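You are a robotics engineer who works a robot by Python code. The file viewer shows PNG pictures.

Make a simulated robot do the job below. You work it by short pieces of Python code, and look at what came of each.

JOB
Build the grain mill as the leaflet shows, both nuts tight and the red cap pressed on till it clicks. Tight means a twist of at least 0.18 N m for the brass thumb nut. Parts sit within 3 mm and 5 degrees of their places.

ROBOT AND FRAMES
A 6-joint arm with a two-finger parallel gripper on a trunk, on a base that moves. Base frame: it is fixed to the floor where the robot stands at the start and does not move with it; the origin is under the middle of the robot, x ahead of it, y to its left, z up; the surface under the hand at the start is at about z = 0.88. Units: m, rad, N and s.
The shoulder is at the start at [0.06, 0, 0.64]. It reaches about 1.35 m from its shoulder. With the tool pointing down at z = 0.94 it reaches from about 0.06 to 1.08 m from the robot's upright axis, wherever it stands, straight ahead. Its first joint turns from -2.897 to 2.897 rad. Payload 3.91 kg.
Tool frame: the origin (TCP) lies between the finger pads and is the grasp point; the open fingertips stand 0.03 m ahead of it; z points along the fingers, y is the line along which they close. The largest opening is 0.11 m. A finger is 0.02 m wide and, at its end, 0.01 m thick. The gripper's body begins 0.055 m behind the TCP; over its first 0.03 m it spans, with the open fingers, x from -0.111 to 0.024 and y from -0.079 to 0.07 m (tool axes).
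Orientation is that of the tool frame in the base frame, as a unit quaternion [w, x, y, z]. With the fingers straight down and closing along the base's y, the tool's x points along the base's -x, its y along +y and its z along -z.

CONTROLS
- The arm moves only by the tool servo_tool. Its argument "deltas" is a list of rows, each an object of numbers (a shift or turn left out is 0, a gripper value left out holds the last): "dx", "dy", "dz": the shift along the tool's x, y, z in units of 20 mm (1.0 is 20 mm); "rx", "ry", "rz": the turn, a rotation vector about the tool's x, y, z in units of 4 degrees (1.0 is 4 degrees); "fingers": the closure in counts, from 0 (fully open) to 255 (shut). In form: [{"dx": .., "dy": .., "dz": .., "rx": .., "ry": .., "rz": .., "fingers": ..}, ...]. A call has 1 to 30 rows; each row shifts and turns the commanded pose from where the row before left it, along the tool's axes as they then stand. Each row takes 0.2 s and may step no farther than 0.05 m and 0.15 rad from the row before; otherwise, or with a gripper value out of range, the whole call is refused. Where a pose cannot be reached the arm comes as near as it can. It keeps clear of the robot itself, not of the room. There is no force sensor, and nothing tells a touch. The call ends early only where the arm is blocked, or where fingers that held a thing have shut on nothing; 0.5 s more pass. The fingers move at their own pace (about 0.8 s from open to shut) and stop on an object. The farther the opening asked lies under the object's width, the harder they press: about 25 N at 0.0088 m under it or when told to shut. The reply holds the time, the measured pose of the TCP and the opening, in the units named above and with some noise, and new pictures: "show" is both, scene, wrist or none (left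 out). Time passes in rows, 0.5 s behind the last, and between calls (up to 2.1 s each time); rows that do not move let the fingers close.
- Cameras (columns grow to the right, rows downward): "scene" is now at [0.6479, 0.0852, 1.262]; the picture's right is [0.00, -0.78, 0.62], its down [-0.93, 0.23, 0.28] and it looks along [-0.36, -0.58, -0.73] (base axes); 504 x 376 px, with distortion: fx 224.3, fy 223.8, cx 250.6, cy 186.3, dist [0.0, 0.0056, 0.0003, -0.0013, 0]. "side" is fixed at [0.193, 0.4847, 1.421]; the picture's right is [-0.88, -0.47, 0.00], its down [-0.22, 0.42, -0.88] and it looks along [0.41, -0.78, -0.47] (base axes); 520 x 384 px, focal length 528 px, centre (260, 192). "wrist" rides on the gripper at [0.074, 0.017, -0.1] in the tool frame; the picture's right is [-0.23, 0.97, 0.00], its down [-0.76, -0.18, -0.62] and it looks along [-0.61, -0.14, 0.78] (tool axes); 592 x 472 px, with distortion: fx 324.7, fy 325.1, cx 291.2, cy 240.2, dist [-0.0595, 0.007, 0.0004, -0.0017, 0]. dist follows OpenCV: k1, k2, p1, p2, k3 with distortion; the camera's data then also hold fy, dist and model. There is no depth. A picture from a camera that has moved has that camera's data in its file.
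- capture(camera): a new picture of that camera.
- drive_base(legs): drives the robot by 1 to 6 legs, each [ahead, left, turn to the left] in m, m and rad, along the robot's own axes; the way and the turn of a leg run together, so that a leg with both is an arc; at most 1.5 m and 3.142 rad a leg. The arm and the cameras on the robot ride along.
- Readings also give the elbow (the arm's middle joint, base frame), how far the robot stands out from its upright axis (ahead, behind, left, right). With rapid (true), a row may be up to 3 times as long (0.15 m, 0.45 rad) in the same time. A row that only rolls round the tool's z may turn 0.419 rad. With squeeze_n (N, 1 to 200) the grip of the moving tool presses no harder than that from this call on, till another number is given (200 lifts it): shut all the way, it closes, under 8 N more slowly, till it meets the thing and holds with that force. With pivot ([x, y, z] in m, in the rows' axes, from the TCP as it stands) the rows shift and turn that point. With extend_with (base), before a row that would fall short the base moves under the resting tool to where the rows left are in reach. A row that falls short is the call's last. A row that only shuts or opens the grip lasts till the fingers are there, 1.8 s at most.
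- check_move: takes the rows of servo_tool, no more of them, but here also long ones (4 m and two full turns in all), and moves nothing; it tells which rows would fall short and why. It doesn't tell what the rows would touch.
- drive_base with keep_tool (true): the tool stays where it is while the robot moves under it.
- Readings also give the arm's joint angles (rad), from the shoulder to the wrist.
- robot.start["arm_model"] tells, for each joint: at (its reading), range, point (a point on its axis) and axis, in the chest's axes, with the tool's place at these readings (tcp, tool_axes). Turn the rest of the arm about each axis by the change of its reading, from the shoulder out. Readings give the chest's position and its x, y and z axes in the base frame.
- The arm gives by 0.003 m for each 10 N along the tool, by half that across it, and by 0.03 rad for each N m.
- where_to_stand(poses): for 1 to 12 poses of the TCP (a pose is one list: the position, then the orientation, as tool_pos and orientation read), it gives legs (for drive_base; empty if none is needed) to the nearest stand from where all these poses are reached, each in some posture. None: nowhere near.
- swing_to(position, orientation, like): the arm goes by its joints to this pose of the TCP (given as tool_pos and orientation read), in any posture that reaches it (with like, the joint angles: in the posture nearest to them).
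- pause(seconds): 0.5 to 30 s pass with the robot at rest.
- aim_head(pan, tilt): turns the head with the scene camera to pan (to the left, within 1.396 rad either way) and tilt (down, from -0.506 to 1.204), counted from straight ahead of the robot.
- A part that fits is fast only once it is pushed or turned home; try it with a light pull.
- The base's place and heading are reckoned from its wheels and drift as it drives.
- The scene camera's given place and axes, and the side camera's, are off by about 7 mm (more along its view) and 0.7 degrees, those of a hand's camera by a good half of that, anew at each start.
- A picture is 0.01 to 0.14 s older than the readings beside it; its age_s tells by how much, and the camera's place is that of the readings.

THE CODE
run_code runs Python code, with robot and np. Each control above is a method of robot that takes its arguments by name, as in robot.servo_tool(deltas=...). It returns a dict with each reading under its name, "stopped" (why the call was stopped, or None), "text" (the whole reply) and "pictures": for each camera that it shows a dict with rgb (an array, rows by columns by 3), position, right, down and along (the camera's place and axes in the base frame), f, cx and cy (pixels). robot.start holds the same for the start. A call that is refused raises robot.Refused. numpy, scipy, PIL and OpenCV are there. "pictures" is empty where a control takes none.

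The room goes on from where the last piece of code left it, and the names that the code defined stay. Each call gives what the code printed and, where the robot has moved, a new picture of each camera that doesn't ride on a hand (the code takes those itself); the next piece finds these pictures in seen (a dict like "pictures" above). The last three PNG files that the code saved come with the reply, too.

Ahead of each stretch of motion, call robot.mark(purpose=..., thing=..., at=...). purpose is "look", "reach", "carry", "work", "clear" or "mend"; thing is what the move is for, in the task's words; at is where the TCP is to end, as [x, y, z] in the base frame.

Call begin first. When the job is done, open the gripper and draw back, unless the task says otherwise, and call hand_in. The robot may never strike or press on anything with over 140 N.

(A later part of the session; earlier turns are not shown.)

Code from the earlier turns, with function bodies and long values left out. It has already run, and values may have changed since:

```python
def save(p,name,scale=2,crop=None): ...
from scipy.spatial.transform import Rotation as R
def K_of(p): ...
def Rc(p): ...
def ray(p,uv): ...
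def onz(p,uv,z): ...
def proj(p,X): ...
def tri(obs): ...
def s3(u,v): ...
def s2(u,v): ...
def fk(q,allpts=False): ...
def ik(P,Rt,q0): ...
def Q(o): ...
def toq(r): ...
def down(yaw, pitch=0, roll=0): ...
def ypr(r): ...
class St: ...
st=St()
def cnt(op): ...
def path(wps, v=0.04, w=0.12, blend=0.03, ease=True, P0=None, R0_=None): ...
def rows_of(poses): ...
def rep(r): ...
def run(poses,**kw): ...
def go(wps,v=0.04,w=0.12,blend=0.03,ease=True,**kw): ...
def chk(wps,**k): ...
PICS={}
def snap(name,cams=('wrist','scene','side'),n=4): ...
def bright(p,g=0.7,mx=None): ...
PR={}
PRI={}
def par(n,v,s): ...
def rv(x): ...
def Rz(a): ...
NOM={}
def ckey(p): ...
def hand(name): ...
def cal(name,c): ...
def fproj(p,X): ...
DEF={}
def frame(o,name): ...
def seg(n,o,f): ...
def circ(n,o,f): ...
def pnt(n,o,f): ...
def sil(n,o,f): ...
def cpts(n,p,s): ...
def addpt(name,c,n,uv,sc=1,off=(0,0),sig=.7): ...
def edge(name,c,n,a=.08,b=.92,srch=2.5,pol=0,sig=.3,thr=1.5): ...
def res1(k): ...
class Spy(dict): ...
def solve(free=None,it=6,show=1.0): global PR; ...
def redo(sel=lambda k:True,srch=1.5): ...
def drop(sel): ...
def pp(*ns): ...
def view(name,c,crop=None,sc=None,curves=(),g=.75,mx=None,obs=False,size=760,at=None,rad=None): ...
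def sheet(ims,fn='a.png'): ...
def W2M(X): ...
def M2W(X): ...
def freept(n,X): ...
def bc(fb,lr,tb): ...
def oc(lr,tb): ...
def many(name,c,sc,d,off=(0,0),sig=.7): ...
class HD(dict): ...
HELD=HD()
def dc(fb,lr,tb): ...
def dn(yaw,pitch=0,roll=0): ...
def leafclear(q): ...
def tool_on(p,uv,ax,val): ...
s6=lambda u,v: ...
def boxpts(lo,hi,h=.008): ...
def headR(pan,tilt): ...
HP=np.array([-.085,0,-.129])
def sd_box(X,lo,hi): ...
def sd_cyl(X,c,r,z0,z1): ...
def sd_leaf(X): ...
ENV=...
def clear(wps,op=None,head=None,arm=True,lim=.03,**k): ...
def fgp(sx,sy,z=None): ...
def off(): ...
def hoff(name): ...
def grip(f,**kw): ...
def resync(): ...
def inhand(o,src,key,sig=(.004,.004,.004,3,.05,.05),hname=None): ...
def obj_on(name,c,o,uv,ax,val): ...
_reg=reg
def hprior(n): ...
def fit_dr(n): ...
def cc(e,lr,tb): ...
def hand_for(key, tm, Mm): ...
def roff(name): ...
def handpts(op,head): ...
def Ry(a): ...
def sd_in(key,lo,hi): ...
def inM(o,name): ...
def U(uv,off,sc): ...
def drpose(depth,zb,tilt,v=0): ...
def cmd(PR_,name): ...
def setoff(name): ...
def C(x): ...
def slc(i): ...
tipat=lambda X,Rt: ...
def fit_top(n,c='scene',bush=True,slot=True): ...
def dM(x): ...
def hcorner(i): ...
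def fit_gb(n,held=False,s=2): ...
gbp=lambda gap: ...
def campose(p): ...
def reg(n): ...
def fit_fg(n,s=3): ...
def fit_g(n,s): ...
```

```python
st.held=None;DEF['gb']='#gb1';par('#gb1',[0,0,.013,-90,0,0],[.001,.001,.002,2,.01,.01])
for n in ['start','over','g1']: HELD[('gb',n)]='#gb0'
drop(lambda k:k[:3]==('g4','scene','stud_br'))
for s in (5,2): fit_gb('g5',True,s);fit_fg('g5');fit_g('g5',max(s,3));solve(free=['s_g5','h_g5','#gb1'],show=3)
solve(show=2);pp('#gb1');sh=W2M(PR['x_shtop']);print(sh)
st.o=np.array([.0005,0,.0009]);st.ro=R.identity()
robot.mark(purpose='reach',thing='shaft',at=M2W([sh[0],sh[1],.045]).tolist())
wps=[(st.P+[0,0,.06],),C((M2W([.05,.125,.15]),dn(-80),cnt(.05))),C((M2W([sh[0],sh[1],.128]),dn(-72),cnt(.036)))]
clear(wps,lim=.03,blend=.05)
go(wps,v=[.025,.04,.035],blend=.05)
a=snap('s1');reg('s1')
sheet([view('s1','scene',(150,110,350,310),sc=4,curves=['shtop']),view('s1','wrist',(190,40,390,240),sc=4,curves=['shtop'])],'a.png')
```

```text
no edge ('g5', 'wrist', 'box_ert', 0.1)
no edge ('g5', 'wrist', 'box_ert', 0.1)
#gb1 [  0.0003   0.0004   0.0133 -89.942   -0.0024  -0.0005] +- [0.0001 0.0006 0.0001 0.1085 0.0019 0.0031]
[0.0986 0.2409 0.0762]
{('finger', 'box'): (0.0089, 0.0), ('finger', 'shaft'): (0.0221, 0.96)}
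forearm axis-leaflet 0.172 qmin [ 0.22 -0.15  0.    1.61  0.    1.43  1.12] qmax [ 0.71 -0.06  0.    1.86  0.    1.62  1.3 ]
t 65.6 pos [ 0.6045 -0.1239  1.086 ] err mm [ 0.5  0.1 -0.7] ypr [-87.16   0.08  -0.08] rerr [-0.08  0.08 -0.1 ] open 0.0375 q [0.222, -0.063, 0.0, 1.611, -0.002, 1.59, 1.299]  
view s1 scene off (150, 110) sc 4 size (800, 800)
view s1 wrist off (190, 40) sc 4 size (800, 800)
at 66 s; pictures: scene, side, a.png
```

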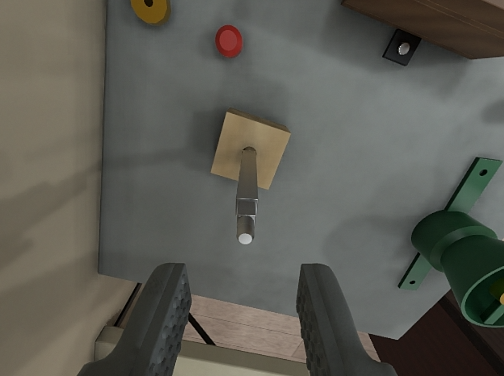

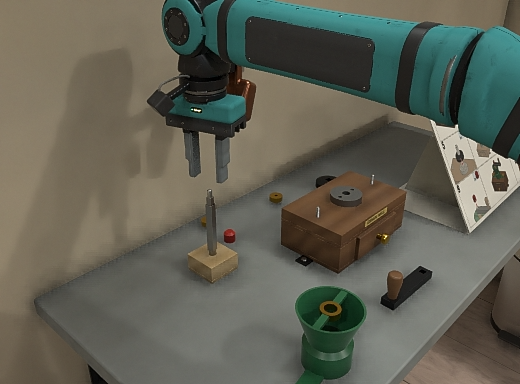

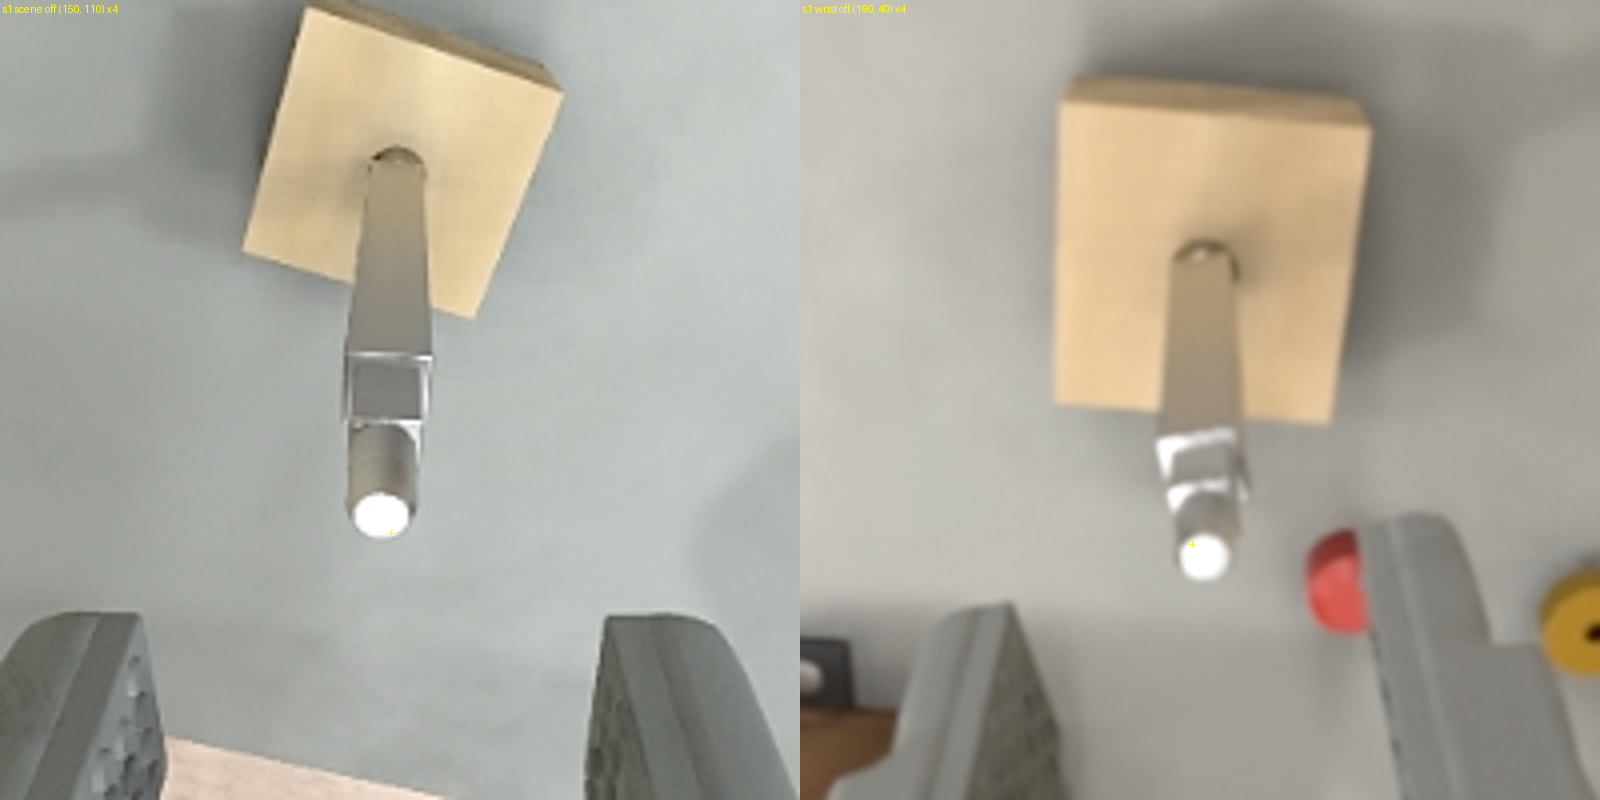

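```python
par('#sh0',[sh[0],sh[1],.076,-74,0,0],[.005,.005,.005,10,.03,.03]);DEF['sh']='#sh0'
par('d_sh',[.0033,.0045,.013,.0047,.027,.0062,.116,.006,.151],[.0005,.0005,.003,.0005,.003,.0005,.004,.0005,.004])
D=lambda i:PR['d_sh'][i]
pnt('shtop','sh',lambda:[0,0,0]);PR.pop('x_shtop',0)
circ('sh_top','sh',lambda:(0,0,0,D(0)))
for e in (1,-1):
    sil('sh_pin%d'%e,'sh',lambda e=e:(0,0,-.002,D(1),-D(2),D(1),e));sil('sh_ft%d'%e,'sh',lambda e=e:(0,0,-D(6),D(7),-D(8),D(7),e))
circ('sh_bot','sh',lambda:(0,0,-D(8),D(7)))
SQ=[(1,1),(1,-1),(-1,-1),(-1,1)]
for i in range(4):
    a_,b_=np.array(SQ[i]),np.array(SQ[(i+1)%4])
    seg('sh_u%d'%i,'sh',lambda a_=a_,b_=b_:([*a_*D(3),-D(2)],[*b_*D(3),-D(2)]))
    seg('sh_m%d'%i,'sh',lambda a_=a_,b_=b_:([*a_*D(5),-D(4)],[*b_*D(5),-D(4)]))
    seg('sh_l%d'%i,'sh',lambda a_=a_,b_=b_:([*a_*D(5),-D(6)],[*b_*D(5),-D(6)]))
    seg('sh_v%d'%i,'sh',lambda a_=a_:([*a_*D(5),-D(4)],[*a_*D(5),-D(6)]))
    pnt('shp_m%d'%i,'sh',lambda a_=a_:[*a_*D(5),-D(4)]);pnt('shp_u%d'%i,'sh',lambda a_=a_:[*a_*D(3),-D(2)]);pnt('shp_l%d'%i,'sh',lambda a_=a_:[*a_*D(5),-D(6)])
many('s1','scene',4,dict(shtop=(381,514),shp_m0=(345,351),shp_m1=(434,354),shp_u0=(348,420),shp_u1=(424,423),shp_l0=(367,162),shp_l1=(425,164)),(150,110),.5)
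many('s1','wrist',4,{k:(u-800,v) for k,(u,v) in dict(shtop=(1204,556),shp_m2=(1156,439),shp_m3=(1236,428),shp_u2=(1167,490),shp_u3=(1231,480)).items()},(190,40),.6)
solve(show=2);fit_fg('s1')
for s in (2,1.5):
    edge('s1','scene','sh_top',0,.97,s);edge('s1','wrist','sh_top',0,.97,s)
    for i in (0,1): edge('s1','scene','sh_v%d'%i,.03,.6,s)
    edge('s1','scene','sh_m0',.15,.85,1);edge('s1','wrist','sh_v2',.15,.8,s);edge('s1','wrist','sh_v0',.3,.8,s)
    solve(show=2)
pp('#sh0','d_sh','h_s1');setoff('s1')
sheet([view('s1','scene',(220,130,280,260),sc=6,curves=['sh_']),view('s1','wrist',(260,80,320,210),sc=6,curves=['sh_']),view('s1','side',(190,180,240,290),sc=7,curves=['sh_'])],'a.png')
```

```text
#sh0 [  0.0996   0.2396   0.0754 -75.2343  -0.0013   0.0011] +- [0.0005 0.0006 0.0006 0.6851 0.005  0.002 ]
d_sh [0.0029 0.0045 0.0118 0.0045 0.0264 0.0059 0.1116 0.006  0.151 ] +- [0.     0.0005 0.0003 0.0001 0.0003 0.0001 0.0019 0.0005 0.004 ]
h_s1 [-0.0003  0.0001 -0.0011 -0.0005 -0.0005  0.0008] +- [0.0005 0.0006 0.0006 0.0013 0.0013 0.0013]
offset mm [-0.2 -0.2  1.8] deg [ 0.11 -0.05  0.05]
view s1 scene off (220, 130) sc 6 size (360, 780)
view s1 wrist off (260, 80) sc 6 size (360, 780)
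view s1 side off (190, 180) sc 7 size (350, 770)
at 66 s; pictures: a.png
```

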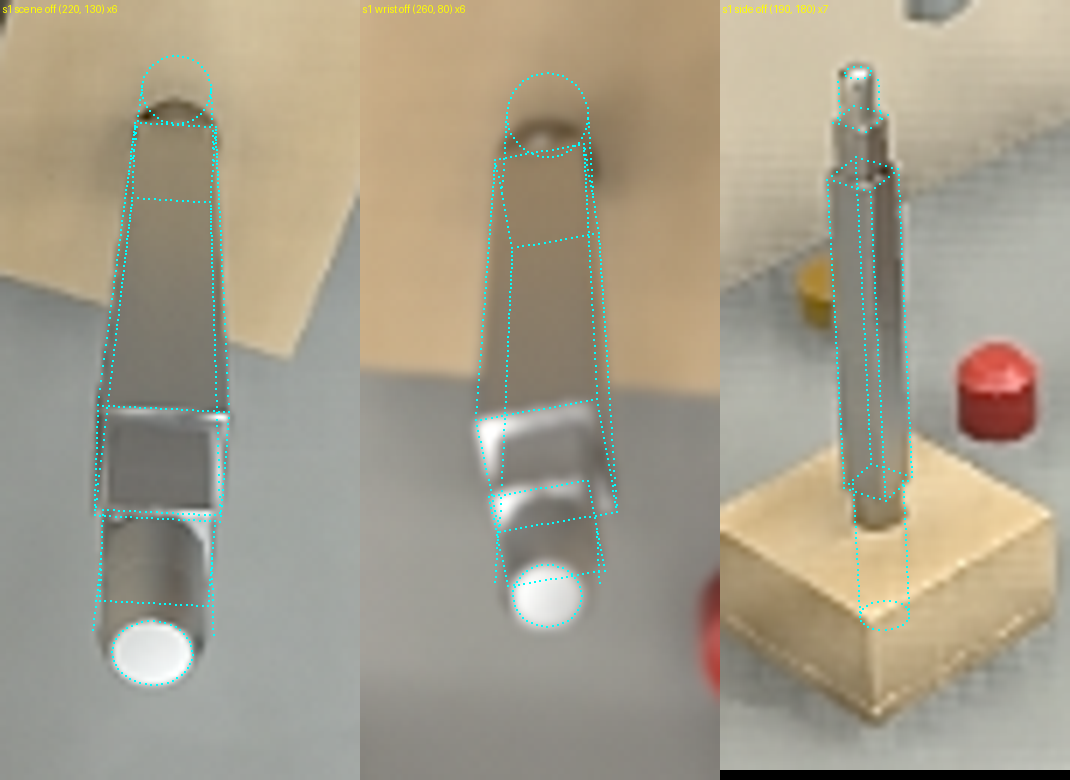

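```python
PR['d_sh'][1]=PRI['d_sh'][0][1]=.004
s_=PR['#sh0'];Pt=M2W([s_[0],s_[1],.046]);st.o[2]=.001
robot.mark(purpose='reach',thing='shaft',at=Pt.tolist())
go([C((Pt,dn(s_[3]),cnt(.026)))],v=.022)
grip(255)
robot.mark(purpose='carry',thing='shaft',at=M2W([0,0,.10]).tolist())
go([(st.P+[0,0,.04],),(st.P+[0,0,.075],)],v=[.012,.02],blend=0)
a=snap('s2');reg('s2');par('@sh',[0,0,.0295,0,0,0],[.003,.003,.003,3,.03,.03]);HELD[('sh','s2')]='@sh'
sheet([view('s2','scene',(160,110,330,376),sc=3,curves=['sh_']),view('s2','wrist',(230,60,400,330),sc=3,curves=['sh_']),view('s2','side',(180,130,245,290),sc=5,curves=['sh_ft','sh_bot'])],'a.png')
```

```text
t 67.1 pos [ 0.6046 -0.1249  1.0017] err mm [ 0.6  0.9 -3.1] ypr [-90.24  -0.16   0.32] rerr [ 0.05 -0.28  0.01] open 0.0275 q [0.229, -0.068, 0.0, 1.768, 0.005, 1.436, 1.344]  
t 67.6 pos [ 0.6047 -0.1244  1.002 ] err mm [ 0.7  1.4 -2.8] ypr [-90.24  -0.16   0.16] rerr [ 0.05 -0.11  0.01] open 0.0118 q [0.227, -0.068, 0.0, 1.766, 0.005, 1.44, 1.346]  
t 69.5 pos [ 0.6065 -0.1251  1.0784] err mm [ 2.5  0.7 -1.4] ypr [-90.24  -0.32   0.16] rerr [ 0.21 -0.11  0.01] open 0.0118 q [0.229, -0.063, 0.0, 1.625, 0.005, 1.576, 1.346]  
view s2 scene off (160, 110) sc 3 size (510, 798)
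view s2 wrist off (230, 60) sc 3 size (510, 810)
view s2 side off (180, 130) sc 5 size (325, 800)
at 69 s; pictures: scene, side, a.png
```

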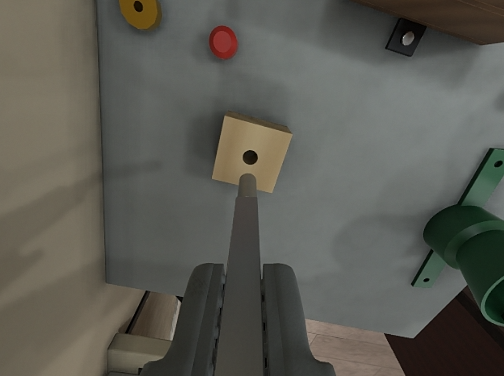

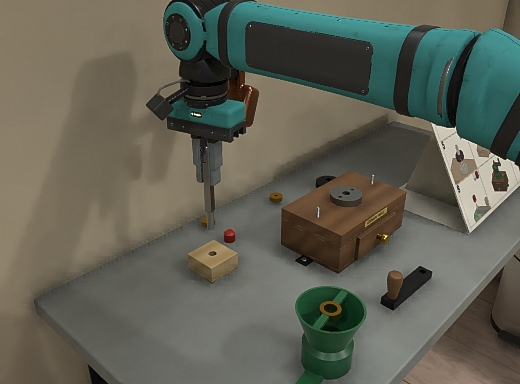

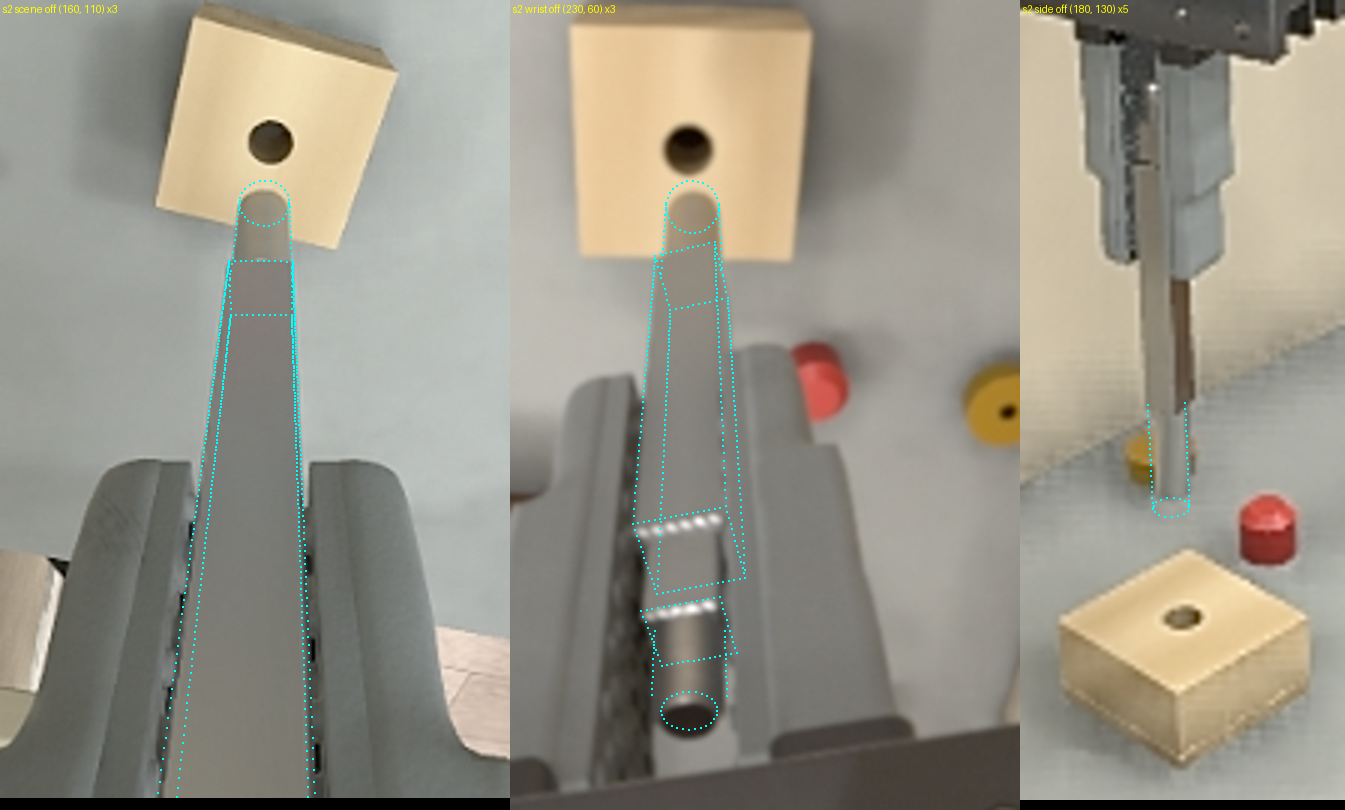

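```python
PR['d_sh'][8]=.145;PR['@sh'][2]=.031
def fit_sh(n,s=2):
    edge(n,'scene','sh_bot',-.22,.22,s);edge(n,'wrist','sh_bot',-.22,.22,s);edge(n,'wrist','sh_top',.3,.7,s)
    for e in (1,-1): edge(n,'scene','sh_ft%d'%e,.3,.95,s);edge(n,'wrist','sh_ft%d'%e,.5,.95,s)
    for i in (0,1): edge(n,'scene','sh_v%d'%i,.5,.95,s)
addpt('s2','wrist','shtop',(689-510,719),3,(230,60));solve(free=['@sh'],show=3)
for s in (3,1.5): fit_fg('s2');fit_sh('s2',s);solve(show=2)
pp('@sh','d_sh')
shp=lambda zb:hand_for('@sh',[0,0,zb+D(8)],Rz(-90))
st.held=('@sh',boxpts([-.006,-.006,-.147],[.006,.006,0]));ENV.pop('shaft');ENV['burr']=lambda X:sd_cyl(X,[0,0],.029,0,.013)
st.o=np.array([.0003,0,.0009]);st.ro=R.from_rotvec(np.radians([.15,0,-.1]))
wps=[(st.P+[0,0,.055],),C(shp(.055)),C(shp(.023))]
clear(wps,op=.012,lim=.02,blend=.04)
go(wps,v=[.025,.032,.018],blend=.04)
a=snap('s3');reg('s3');HELD[('sh','s3')]='@sh'
cv=['box_eft','box_ebt','box_elt','box_ert','gb_','sh_bot','stud']
sheet([view('s3','scene',(130,20,370,280),sc=3,curves=cv),view('s3','wrist',(170,0,430,260),sc=3,curves=cv)],'a.png')
```

```text
no edge ('s2', 'scene', 'fg_pp', 0.05)
large residuals [(('s2', 'scene', 'fg_pp'), -2.5)]
@sh [ 0.0011 -0.0004  0.0298 -0.6772  0.0014  0.0017] +- [0.0011 0.0003 0.001  1.2403 0.0021 0.0077]
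d_sh [0.0029 0.004  0.0119 0.0045 0.0264 0.0059 0.1119 0.0059 0.147 ] +- [0.     0.0005 0.0003 0.0001 0.0003 0.     0.0019 0.0001 0.0012]
{('held', 'burr'): (0.0109, 0.96)}
forearm axis-leaflet 0.23 qmin [ 0.23 -0.14  0.    1.54 -0.    1.59  1.12] qmax [ 0.71 -0.05  0.    1.67  0.    1.68  1.35]
t 72.6 pos [ 0.4466 -0.3304  1.0993] err mm [ 0.1 -0.2  0.4] ypr [-104.47    0.02   -0.16] rerr [-0.06  0.06  0.02] open 0.0118 q [0.707, -0.143, 0.0, 1.665, 0.0, 1.618, 1.114]  
view s3 scene off (130, 20) sc 3 size (720, 780)
view s3 wrist off (170, 0) sc 3 size (780, 780)
at 73 s; pictures: scene, side, a.png
```

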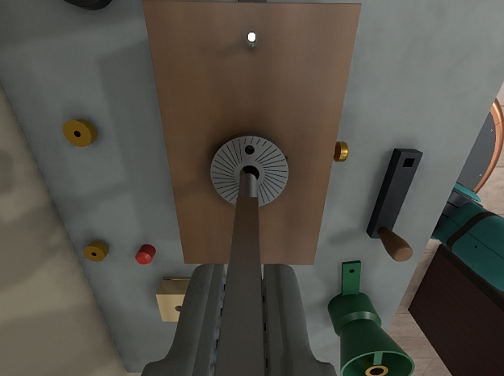

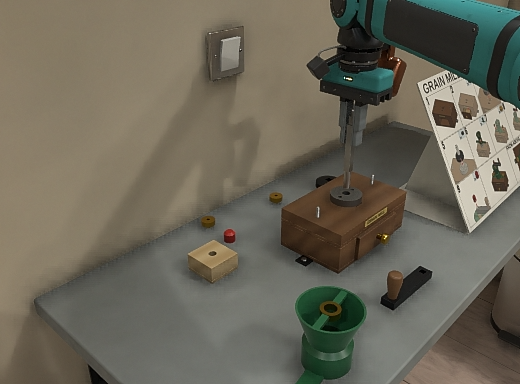

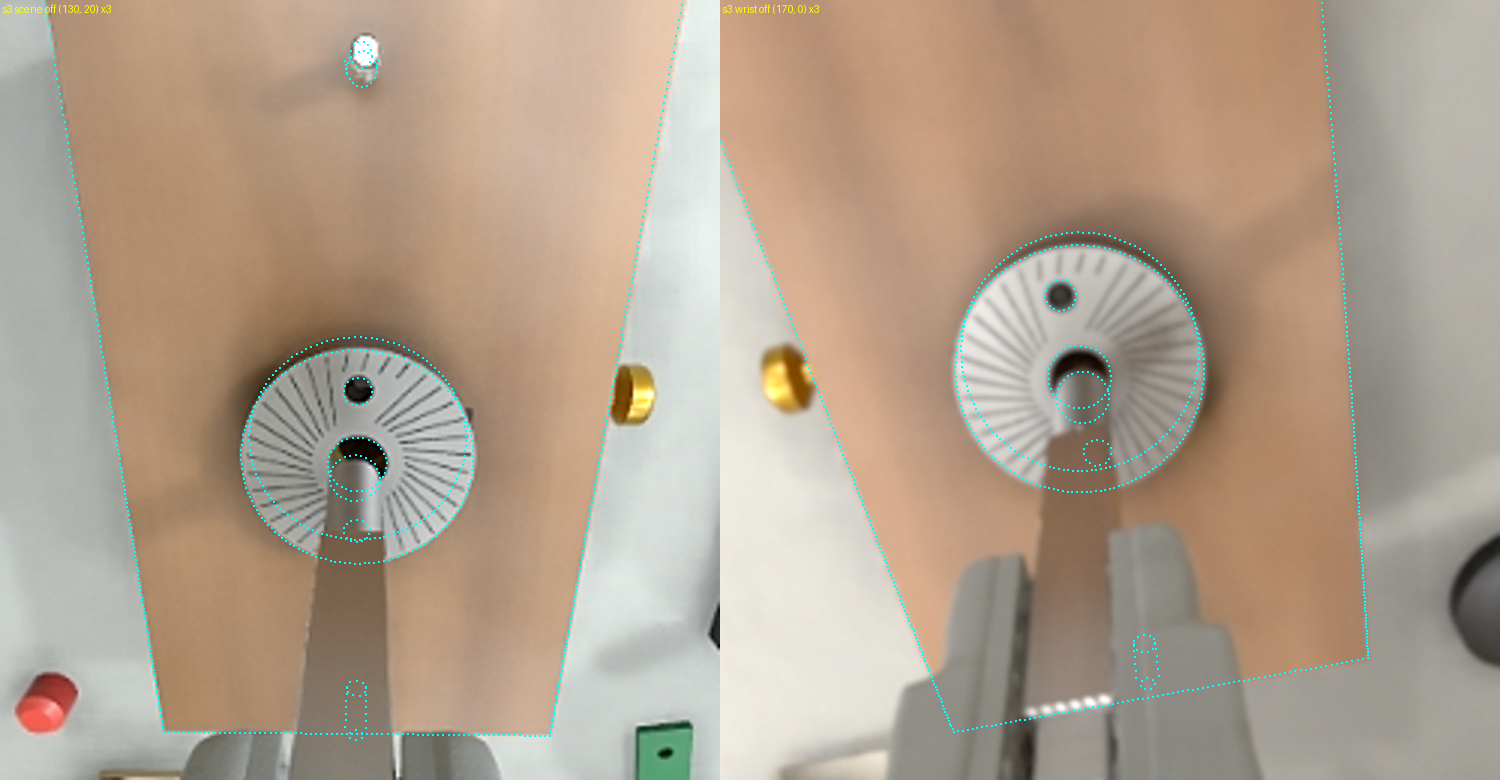

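```python
drop(lambda k:k[0]=='s2' and k[2].startswith('fg_'))
def fit_s(n,s):
    for e in ('eft','ebt'): edge(n,'scene','box_'+e,.03,.95,s);edge(n,'wrist','box_'+e,.15,.8,s)
    edge(n,'scene','box_elt',.02,.4,s);edge(n,'wrist','box_ert',.72,.97,s)
    edge(n,'scene','gb_t',-.38,.38,s);edge(n,'wrist','gb_t',-.38,.38,s);edge(n,'scene','gb_c',-.2,.2,2);edge(n,'wrist','gb_c',-.2,.2,2);edge(n,'scene','gb_hp',0,.97,2);edge(n,'wrist','gb_hm',0,.97,2)
for s in (3,1.5): fit_s('s3',s);fit_sh('s3',2);solve(show=2)
edge('s3','scene','box_ert',.03,.97,2)
edge('s3','side','sh_bot',-.2,.2,2);edge('s3','side','gb_b',-.2,.2,2);edge('s2','side','gb_t',.25,.75,2);edge('s2','side','gb_b',-.2,.2,2)
for e in (1,-1): edge('s3','side','sh_ft%d'%e,.2,.8,1.5)
solve(show=2)
def shinfo(n):
    t,M=frame('sh',n);print('shaft top',W2M(t),'foot',W2M(t-M[:,2]*D(8)),'ypr',inM('sh',n)[1])
pp('@sh','d_sh','#gb1','h_s3');shinfo('s3');setoff('s3')
sheet([view('s3','scene',(225,145,275,205),sc=9,curves=['sh_bot','gb_c']),view('s3','wrist',(262,100,318,160),sc=9,curves=['sh_bot','gb_c']),view('s3','side',(322,150,372,210),sc=9,curves=['sh_bot','gb_c','sh_ft'])],'a.png')
```

```text
@sh [-0.0009  0.0002  0.0315 -2.2078 -0.0004 -0.0072] +- [0.0009 0.0002 0.0009 1.0006 0.0017 0.0064]
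d_sh [0.0029 0.004  0.0118 0.0045 0.0265 0.0058 0.1116 0.0059 0.1471] +- [0.     0.0005 0.0003 0.0001 0.0003 0.     0.0019 0.     0.0008]
#gb1 [  0.0003   0.0006   0.0134 -89.9202  -0.0018   0.0001] +- [0.0001 0.0001 0.0001 0.0978 0.0018 0.0029]
h_s3 [ 0.0005 -0.0004 -0.0006  0.0006 -0.0002  0.0011] +- [0.0003 0.0003 0.0003 0.0011 0.0012 0.001 ]
shaft top [0.0016 0.0016 0.1724] foot [0.0011 0.0006 0.0253] ypr [-91.5321  -0.4055  -0.1664]
offset mm [-0.6  0.7  0.2] deg [ 0.03 -0.05 -0.09]
view s3 scene off (225, 145) sc 9 size (450, 540)
view s3 wrist off (262, 100) sc 9 size (504, 540)
view s3 side off (322, 150) sc 9 size (450, 540)
at 73 s; pictures: a.png
```

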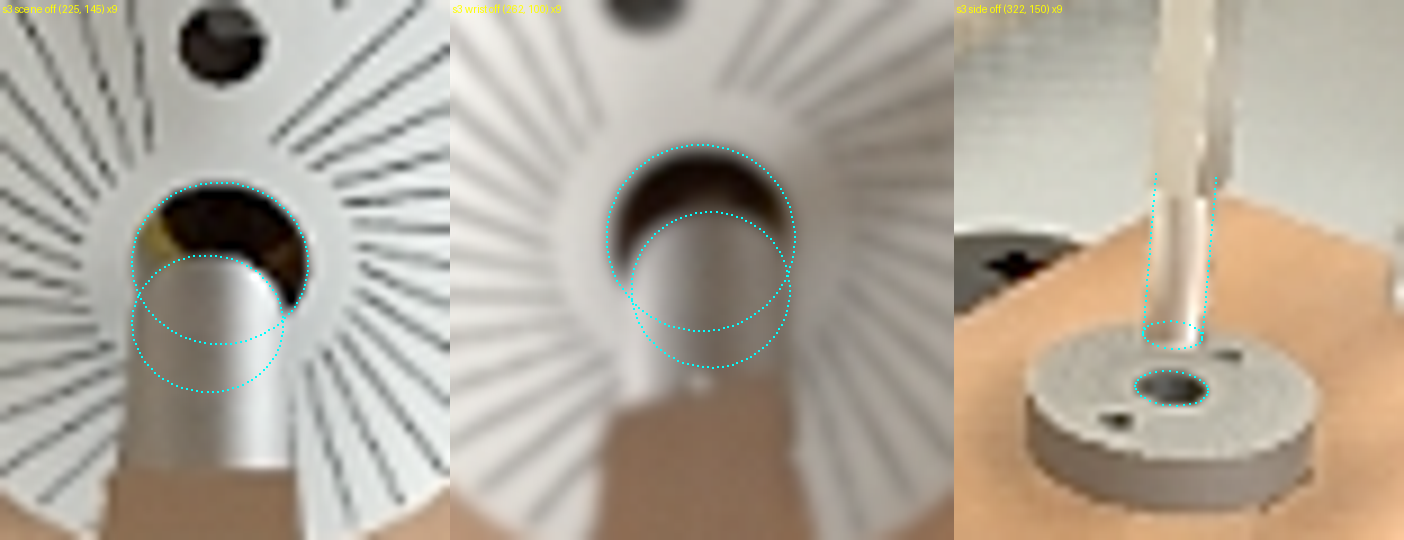

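```python
PRI['@sh'][1][3]=.2;PRI['@sh'][1][4:]=.004;solve(show=2);pp('@sh');setoff('s3')
shp=lambda zb:hand_for('@sh',[0.0001,0.0002,zb+D(8)],Rz(-90))
go([C(shp(.016)),C(shp(.004)),C(shp(-.004))],v=[.006,.006,.003],blend=0)
a=snap('s4');reg('s4');par('@sh4',PR['@sh'],[.001,.001,.004,.2,.004,.02]);HELD[('sh','s4')]='@sh4'
def fit_s2(n):
    for s in (4,1.5):
        for e in ('eft','ebt'): edge(n,'scene','box_'+e,.15,.9,s);edge(n,'wrist','box_'+e,.15,.7,s)
        edge(n,'scene','gb_t',-.36,.36,s);edge(n,'wrist','gb_t',-.36,.36,s);edge(n,'scene','gb_hp',0,.97,2);edge(n,'wrist','gb_hm',0,.97,2)
        edge(n,'wrist','sh_top',.3,.7,s)
        for i in (0,1): edge(n,'scene','sh_v%d'%i,.5,.95,2)
        solve(free=['h_'+n,'s_'+n,HELD[('sh',n)]],show=2)
fit_s2('s4');pp('@sh4');shinfo('s4');print(hoff('s4'))
sheet([view('s4','scene',(195,130,305,250),sc=4,curves=['sh_l0','gb_c']),view('s4','wrist',(232,90,352,320),sc=2.5,curves=['sh_l2','gb_c','sh_top']),view('s4','side',(322,150,372,210),sc=9,curves=['sh_l','gb_c'])],'a.png')
```

```text
@sh [ 0.0002 -0.0002  0.0305 -0.0783  0.0017  0.0007] +- [0.0004 0.0001 0.0005 0.1945 0.001  0.003 ]
offset mm [-0.6  0.7  0.2] deg [ 0.03 -0.05 -0.08]
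t 74.6 pos [ 0.4462 -0.33    1.0687] err mm [ 0.9  0.2 -1. ] ypr [-104.86   -0.07   -0.09] rerr [0.08 0.01 0.22] open 0.0118 q [0.709, -0.148, 0.0, 1.724, 0.0, 1.566, 1.121]  
@sh4 [ 0.0002 -0.0001  0.0306 -0.0839  0.0012  0.0108] +- [0.0007 0.0002 0.0006 0.1997 0.0021 0.0097]
shaft top [0.0001 0.0001 0.142 ] foot [-0.0001  0.0017 -0.0042] ypr [-89.8401   0.6283  -0.0833]
[-0.0006  0.0007  0.0005]
view s4 scene off (195, 130) sc 4 size (440, 480)
view s4 wrist off (232, 90) sc 2.5 size (300, 575)
view s4 side off (322, 150) sc 9 size (450, 540)
at 75 s; pictures: scene, side, a.png
```

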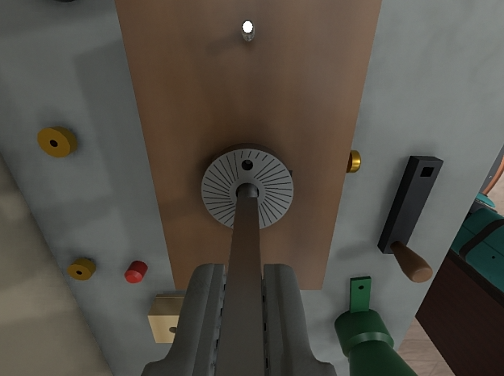

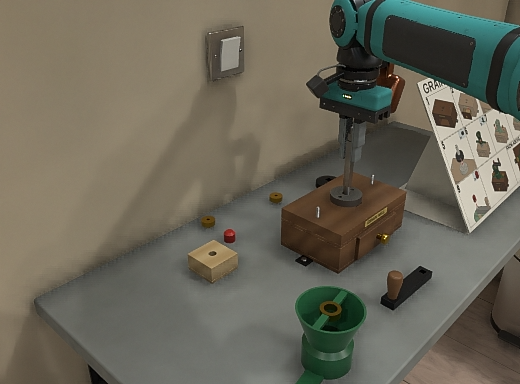

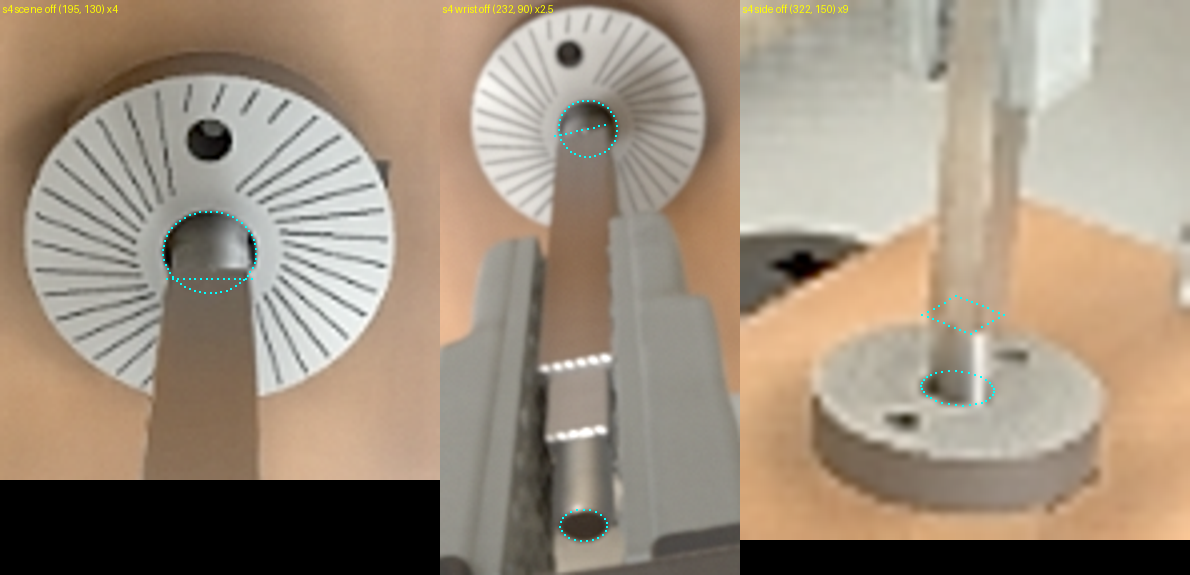

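```python
robot.mark(purpose='work',thing='shaft',at=shp(-.02)[0].tolist())
go([C(shp(-.0225))],v=.005)
a=snap('s5');reg('s5');par('@sh5',PR['@sh'],[.001,.001,.004,.2,.004,.004]);HELD[('sh','s5')]='@sh5'
fit_s2('s5');pp('@sh5');shinfo('s5');print(hoff('s5'))
par('#db0',[.141,-.145,-.064,-25,0,0],[.01,.01,.003,20,1e-6,1e-6]);DEF['db']='#db0'
par('d_db',[.028,.013,.0065],[.002,.002,.0007])
circ('db_t','db',lambda:(0,0,0,PR['d_db'][0]));circ('db_b','db',lambda:(0,0,-PR['d_db'][1],PR['d_db'][0]));pnt('dark','db',lambda:[0,0,0]);PR.pop('x_dark',0)
for i in range(4):
    a_,b_=np.array(SQ[i]),np.array(SQ[(i+1)%4])
    seg('db_h%d'%i,'db',lambda a_=a_,b_=b_:([*a_*PR['d_db'][2],0],[*b_*PR['d_db'][2],0]));pnt('dbp_%d'%i,'db',lambda a_=a_:[*a_*PR['d_db'][2],0])
solve(show=2);pp('#db0');X=frame('db','stg')[0]
sheet([view('stg','scene',at=X,rad=35,sc=7,curves=['db_t','dbp']),view('stg','wrist',at=X,rad=49,sc=5,curves=['db_t','dbp']),view('g3','wrist',at=X,rad=41,sc=6,curves=['db_t','dbp'])],'a.png')
```

```text
t 75.9 pos [ 0.4454 -0.3305  1.0556] err mm [ 0.1 -0.3  4.4] ypr [-104.95    0.21    0.27] rerr [-0.29 -0.26  0.13] open 0.0118 q [0.709, -0.152, 0.0, 1.756, 0.0, 1.532, 1.122]  
@sh5 [-0.     -0.      0.0309 -0.0858  0.0011  0.0016] +- [0.0005 0.0001 0.0004 0.1997 0.0017 0.0038]
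shaft top [-0.0011  0.0009  0.128 ] foot [-0.0005  0.0006 -0.0181] ypr [-89.8963  -0.1183   0.2327]
[ 0.0004  0.     -0.0038]
#db0 [  0.1404  -0.1441  -0.0621 -25.       0.       0.    ] +- [ 0.0005  0.0011  0.0012 20.      0.      0.    ]
view stg scene off (279, 134) sc 7 size (490, 490)
view stg wrist off (350, -26) sc 5 size (490, 490)
view g3 wrist off (434, 206) sc 6 size (492, 492)
at 76 s; pictures: scene, side, a.png
```

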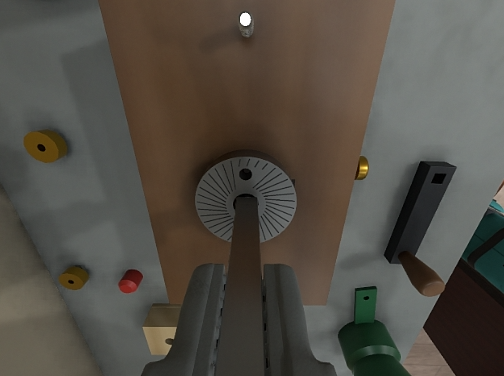

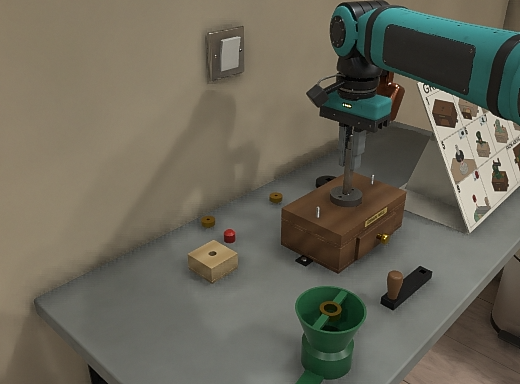

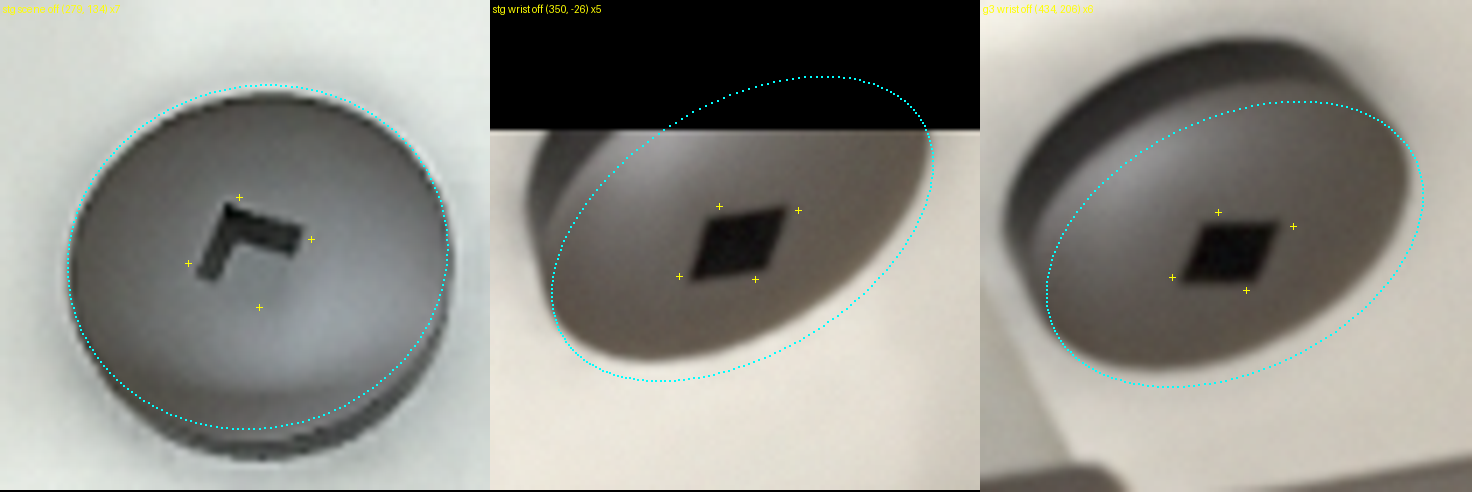

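```python
par('d_db',[.028,.016,.0064,.004],[.002,.002,.0007,.002])
circ('db_t','db',lambda:(0,0,-PR['d_db'][3],PR['d_db'][0]))
drop(lambda k:k[2]=='dark')
many('stg','scene',7,dict(dbp_0=(194,277),dbp_1=(226,202),dbp_2=(305,227)),(279,134),.4)
many('stg','wrist',5,{k:(u-490,v) for k,(u,v) in dict(dbp_0=(788,206),dbp_1=(768,268),dbp_2=(690,283),dbp_3=(707,220)).items()},(350,-26),.5)
many('g3','wrist',6,{k:(u-980,v) for k,(u,v) in dict(dbp_0=(1282,220),dbp_1=(1259,283),dbp_2=(1180,283),dbp_3=(1202,222)).items()},(434,206),.5)
solve(show=2);edge('stg','scene','db_t',.28,.72);edge('stg','scene','db_b',-.22,.22);edge('g3','wrist','db_t',.28,.72);edge('g3','wrist','db_b',-.22,.22);solve(show=2);pp('#db0','d_db')
st.held=None;ENV.pop('dark');ENV['shaft']=lambda X:sd_cyl(X,[0,0],.009,0,.129)
g=PR['#db0'];st.o=np.array([0,.0003,.0007]);st.ro=R.identity()
Rb=dn(g[3]-90);Pb=M2W([g[0],g[1],-.0773+.0015+.03])
wps=[(st.P+[0,0,.085],None,cnt(.04)),(M2W([g[0],g[1]+.015,.17]),Rb,cnt(.06)),C((Pb+[0,0,.038],Rb,cnt(.074)))]
clear(wps+[(Pb,)],lim=.05,blend=.05)
```

```text
#db0 [  0.1403  -0.1441  -0.062  -10.0292   0.       0.    ] +- [0.0002 0.0003 0.0004 0.8982 0.     0.    ]
d_db [0.0289 0.0157 0.0061 0.0048] +- [0.0001 0.0004 0.0001 0.0003]
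{('finger', 'table'): (0.0012, 0.97), ('finger', 'wall'): (0.0485, 0.97), ('finger', 'box'): (0.031, 0.97), ('finger', 'shaft'): (-0.0075, 0.0), ('body', 'wall'): (0.0395, 0.97), ('body', 'box'): (0.0229, 0.97), ('body', 'shaft'): (0.0269, 0.0), ('wrist', 'wall'): (0.0328, 0.97), ('cam', 'wall'): (0.0456, 0.65), ('cam', 'switch'): (0.026, 0.62), ('head', 'shaft'): (0.0394, 0.0)}
forearm axis-leaflet 0.102 qmin [ 0.71 -0.15  0.    1.31 -0.    1.31  1.13] qmax [0.81 0.19 0.   1.75 0.   1.69 1.22]
at 76 s; pictures: none, as the robot has not moved
```

```python
robot.mark(purpose='clear',thing='shaft',at=(st.P+[0,0,.085]).tolist())
run([(st.P+[0,0,.004],st.R,255.)]);grip(cnt(.035))
robot.mark(purpose='reach',thing='dark burr',at=Pb.tolist())
wps=[(st.P+[0,0,.10],None,cnt(.045)),(M2W([g[0]-.005,g[1]+.005,.17]),Rb,cnt(.06)),C((Pb+[0,0,.036],Rb,cnt(.074)))]
clear(wps,lim=.03,blend=.05)
go(wps,v=[.03,.04,.035],blend=.05)
a=snap('b1');reg('b1')
sheet([view('b1','scene',(150,120,350,300),sc=3,curves=['db_']),view('b1','wrist',(190,70,390,250),sc=3,curves=['db_']),view('b1','side',(310,100,390,215),sc=5)],'a.png')
```

```text
t 76.4 pos [ 0.4458 -0.3308  1.0548] err mm [ 0.5 -0.6 -0.4] ypr [-104.95   -0.07   -0.09] rerr [0.08 0.01 0.13] open 0.0118 q [0.71, -0.15, 0.0, 1.752, 0.0, 1.539, 1.121]  
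t 77.1 pos [ 0.4462 -0.3294  1.0542] err mm [ 0.9  0.8 -1. ] ypr [-104.79   -0.14   -0.18] rerr [0.17 0.08 0.29] open 0.0347 q [0.71, -0.15, 0.0, 1.756, 0.002, 1.538, 1.119]  
{('finger', 'shaft'): (0.0083, 0.0)}
forearm axis-leaflet 0.108 qmin [ 0.71 -0.15  0.    1.31 -0.    1.37  1.12] qmax [0.81 0.18 0.   1.74 0.   1.7  1.2 ]
t 81.1 pos [ 0.544  -0.5054  0.9489] err mm [0.4 1.1 0.2] ypr [-115.32    0.12    0.19] rerr [-0.19 -0.12 -0.22] open 0.0727 q [0.808, 0.175, 0.0, 1.587, 0.0, 1.374, 1.203]  
view b1 scene off (150, 120) sc 3 size (600, 540)
view b1 wrist off (190, 70) sc 3 size (600, 540)
view b1 side off (310, 100) sc 5 size (400, 575)
at 81 s; pictures: scene, side, a.png
```

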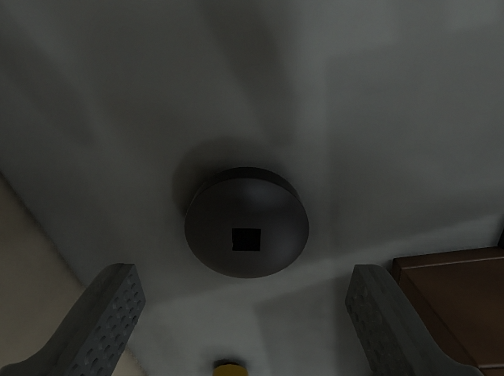

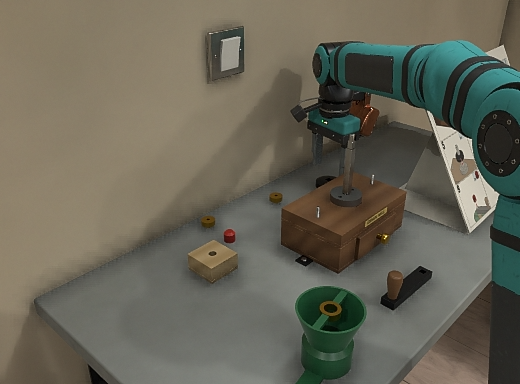

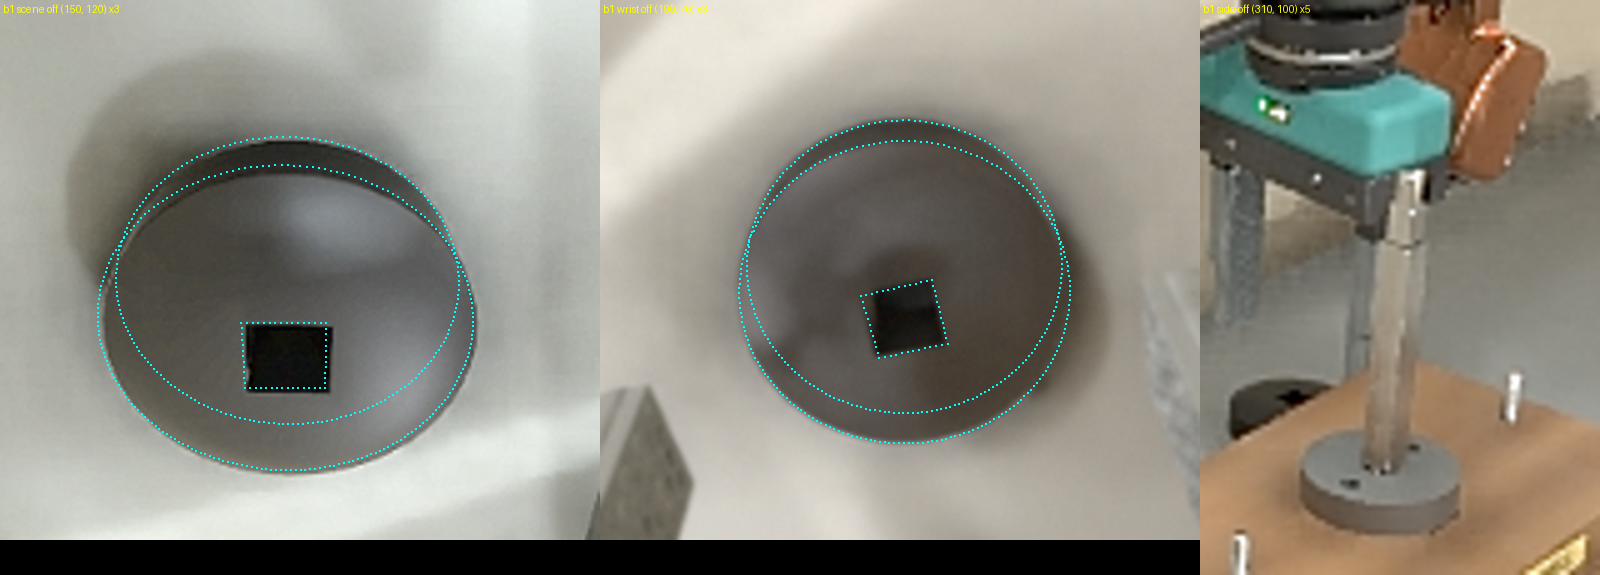

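```python
def fit_db(n,held=False,s=2,hole=True):
    if hole:
        for i in range(4): edge(n,'scene','db_h%d'%i,.15,.85,s,thr=.7)
        for i in (0,1,3): edge(n,'wrist','db_h%d'%i,.2,.8,s,thr=.7)
    edge(n,'scene','db_b',-.15,.15,s,thr=.7);edge(n,'wrist','db_b',-.17,.17,s,thr=.7)
    edge(n,'scene','db_t',*((.39,.61) if held else (.27,.73)),s,thr=.7);edge(n,'wrist','db_t',*((.36,.6) if held else (.27,.73)),s,thr=.7)
fit_fg('b1')
for s in (3,1.5): fit_db('b1',False,s);edge('b1','scene','db_t',-.12,.12,4 if s>2 else 2,thr=.7);solve(show=2)
pp('#db0','d_db');setoff('b1')
g=PR['#db0'];Rb=dn(g[3]-90);Pb=M2W([g[0],g[1],-.0773+.0015+.03])
robot.mark(purpose='reach',thing='dark burr',at=Pb.tolist())
go([C((Pb,Rb))],v=.014)
grip(255)
robot.mark(purpose='carry',thing='dark burr',at=M2W([0,0,.045]).tolist())
go([(st.P+[0,0,.05],)],v=.013)
a=snap('b2',cams=('wrist','scene'));reg('b2')
par('@db',[0,0,-.016,90,0,0],[.004,.004,.004,3,.02,.03]);HELD[('db','b2')]='@db'
fit_fg('b2')
for s in (5,2,1.5): fit_db('b2',True,s);solve(free=['@db','s_b2'] if s>2 else None,show=2)
pp('@db','d_db')
sheet([view('b2','scene',(130,190,360,376),sc=3,curves=['db_']),view('b2','wrist',(190,110,400,290),sc=3,curves=['db_'])],'a.png')
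```

```text
#db0 [  0.1402  -0.144   -0.0618 -10.4638   0.       0.    ] +- [0.0002 0.0003 0.0003 0.5795 0.     0.    ]
d_db [0.0286 0.0165 0.0063 0.0041] +- [0.0001 0.0002 0.     0.0001]
offset mm [ 0.1 -0.4  0. ] deg [0.23 0.12 0.15]
t 82.3 pos [ 0.5438 -0.5067  0.9122] err mm [0.1 0.4 0.2] ypr [-115.16    0.01   -0.41] rerr [-0.07  0.26  0.24] open 0.0727 q [0.808, 0.19, 0.0, 1.635, -0.003, 1.319, 1.203]  
t 83.4 pos [ 0.5434 -0.5068  0.9119] err mm [-0.3  0.3 -0.1] ypr [-115.16    0.07   -0.32] rerr [-0.16  0.2   0.24] open 0.0575 q [0.808, 0.188, 0.0, 1.635, -0.003, 1.318, 1.203]  
t 85.0 pos [ 0.5433 -0.5078  0.963 ] err mm [-0.4 -0.7  1. ] ypr [-115.16    0.01   -0.41] rerr [-0.07  0.26  0.24] open 0.0575 q [0.808, 0.178, 0.0, 1.559, -0.002, 1.407, 1.203]  
@db [-0.0007 -0.     -0.0162 89.4483  0.0028  0.0015] +- [0.0001 0.     0.0003 0.5854 0.0034 0.0024]
d_db [0.0286 0.0165 0.0063 0.0041] +- [0.0001 0.0001 0.     0.0001]
view b2 scene off (130, 190) sc 3 size (690, 558)
view b2 wrist off (190, 110) sc 3 size (630, 540)
at 85 s; pictures: scene, side, a.png
```

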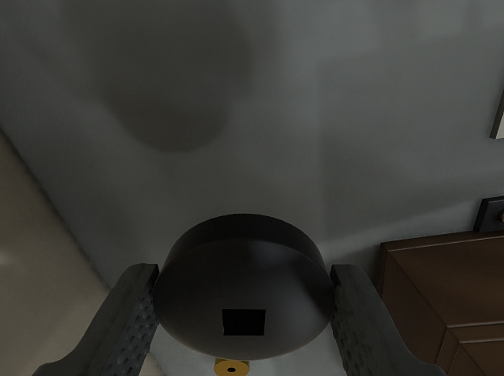

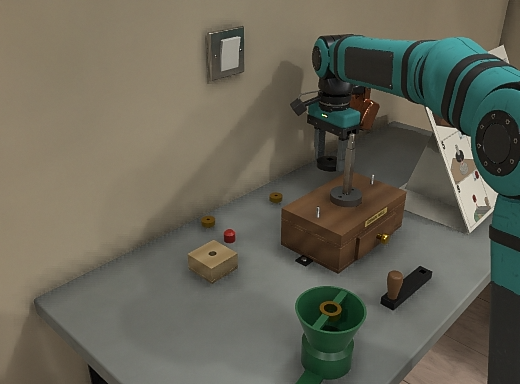

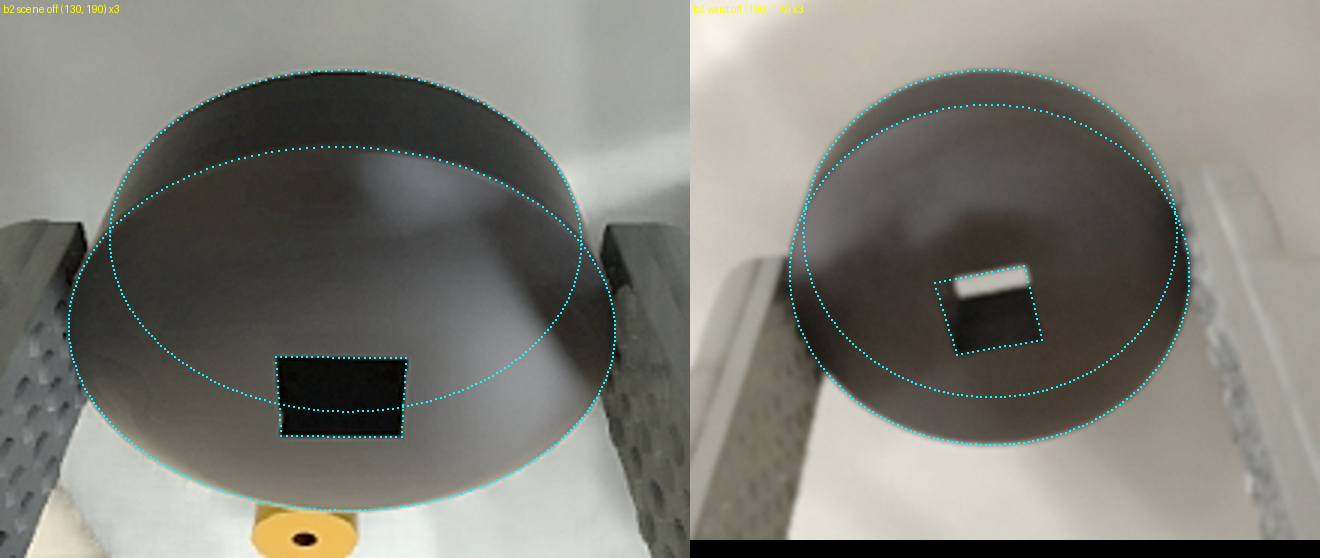

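```python
st.held=('@db',boxpts([-.029,-.029,-.0165],[.029,.029,0]))
def dbp(zb,u=0,v=0,yaw=90): return hand_for('@db',[u,v,zb+PR['d_db'][1]],Rz(yaw))
st.o=np.array([0,.0003,.0007]);st.ro=R.identity()
wps=[(M2W([.13,-.135,.07]),dn(-97)),(M2W([.065,-.095,.195]),dn(-48)),C(dbp(.163,.005,-.047))]
clear(wps,op=.058,lim=.045,blend=.05)
go(wps,v=.028,w=.11,blend=.05)
a=snap('b3');reg('b3');HELD[('db','b3')]='@db'
par('#sh1',[0,0,.128,0,0,0],[.003,.003,.002,10,.02,.02]);DEF['sh']='#sh1'
for n in ['start','over','s1']: HELD[('sh',n)]='#sh0'
cv=['gb_t','sh_top','sh_m','sh_u']
sheet([view('b3','scene',(90,110,290,310),sc=4,curves=cv),view('b3','wrist',(260,40,460,240),sc=4,curves=cv)],'a.png')
```

```text
{('finger', 'box'): (0.0384, 0.06), ('finger', 'shaft'): (0.0372, 0.94), ('body', 'wall'): (0.0402, 0.0), ('wrist', 'wall'): (0.0332, 0.0), ('cam', 'switch'): (0.0331, 0.03), ('held', 'shaft'): (0.0357, 0.97)}
forearm axis-leaflet 0.113 qmin [ 0.78 -0.08  0.    1.4  -0.    1.41 -0.53] qmax [0.81 0.18 0.   1.55 0.   1.71 1.2 ]
t 89.2 pos [ 0.4393 -0.3773  1.1549] err mm [0.3 0.4 0.8] ypr [-14.59  -0.08  -0.24] rerr [-0.04  0.19 -0.06] open 0.0575 q [0.782, -0.082, 0.0, 1.506, -0.003, 1.714, -0.529]  
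view b3 scene off (90, 110) sc 4 size (800, 800)
view b3 wrist off (260, 40) sc 4 size (800, 800)
at 89 s; pictures: scene, side, a.png
```

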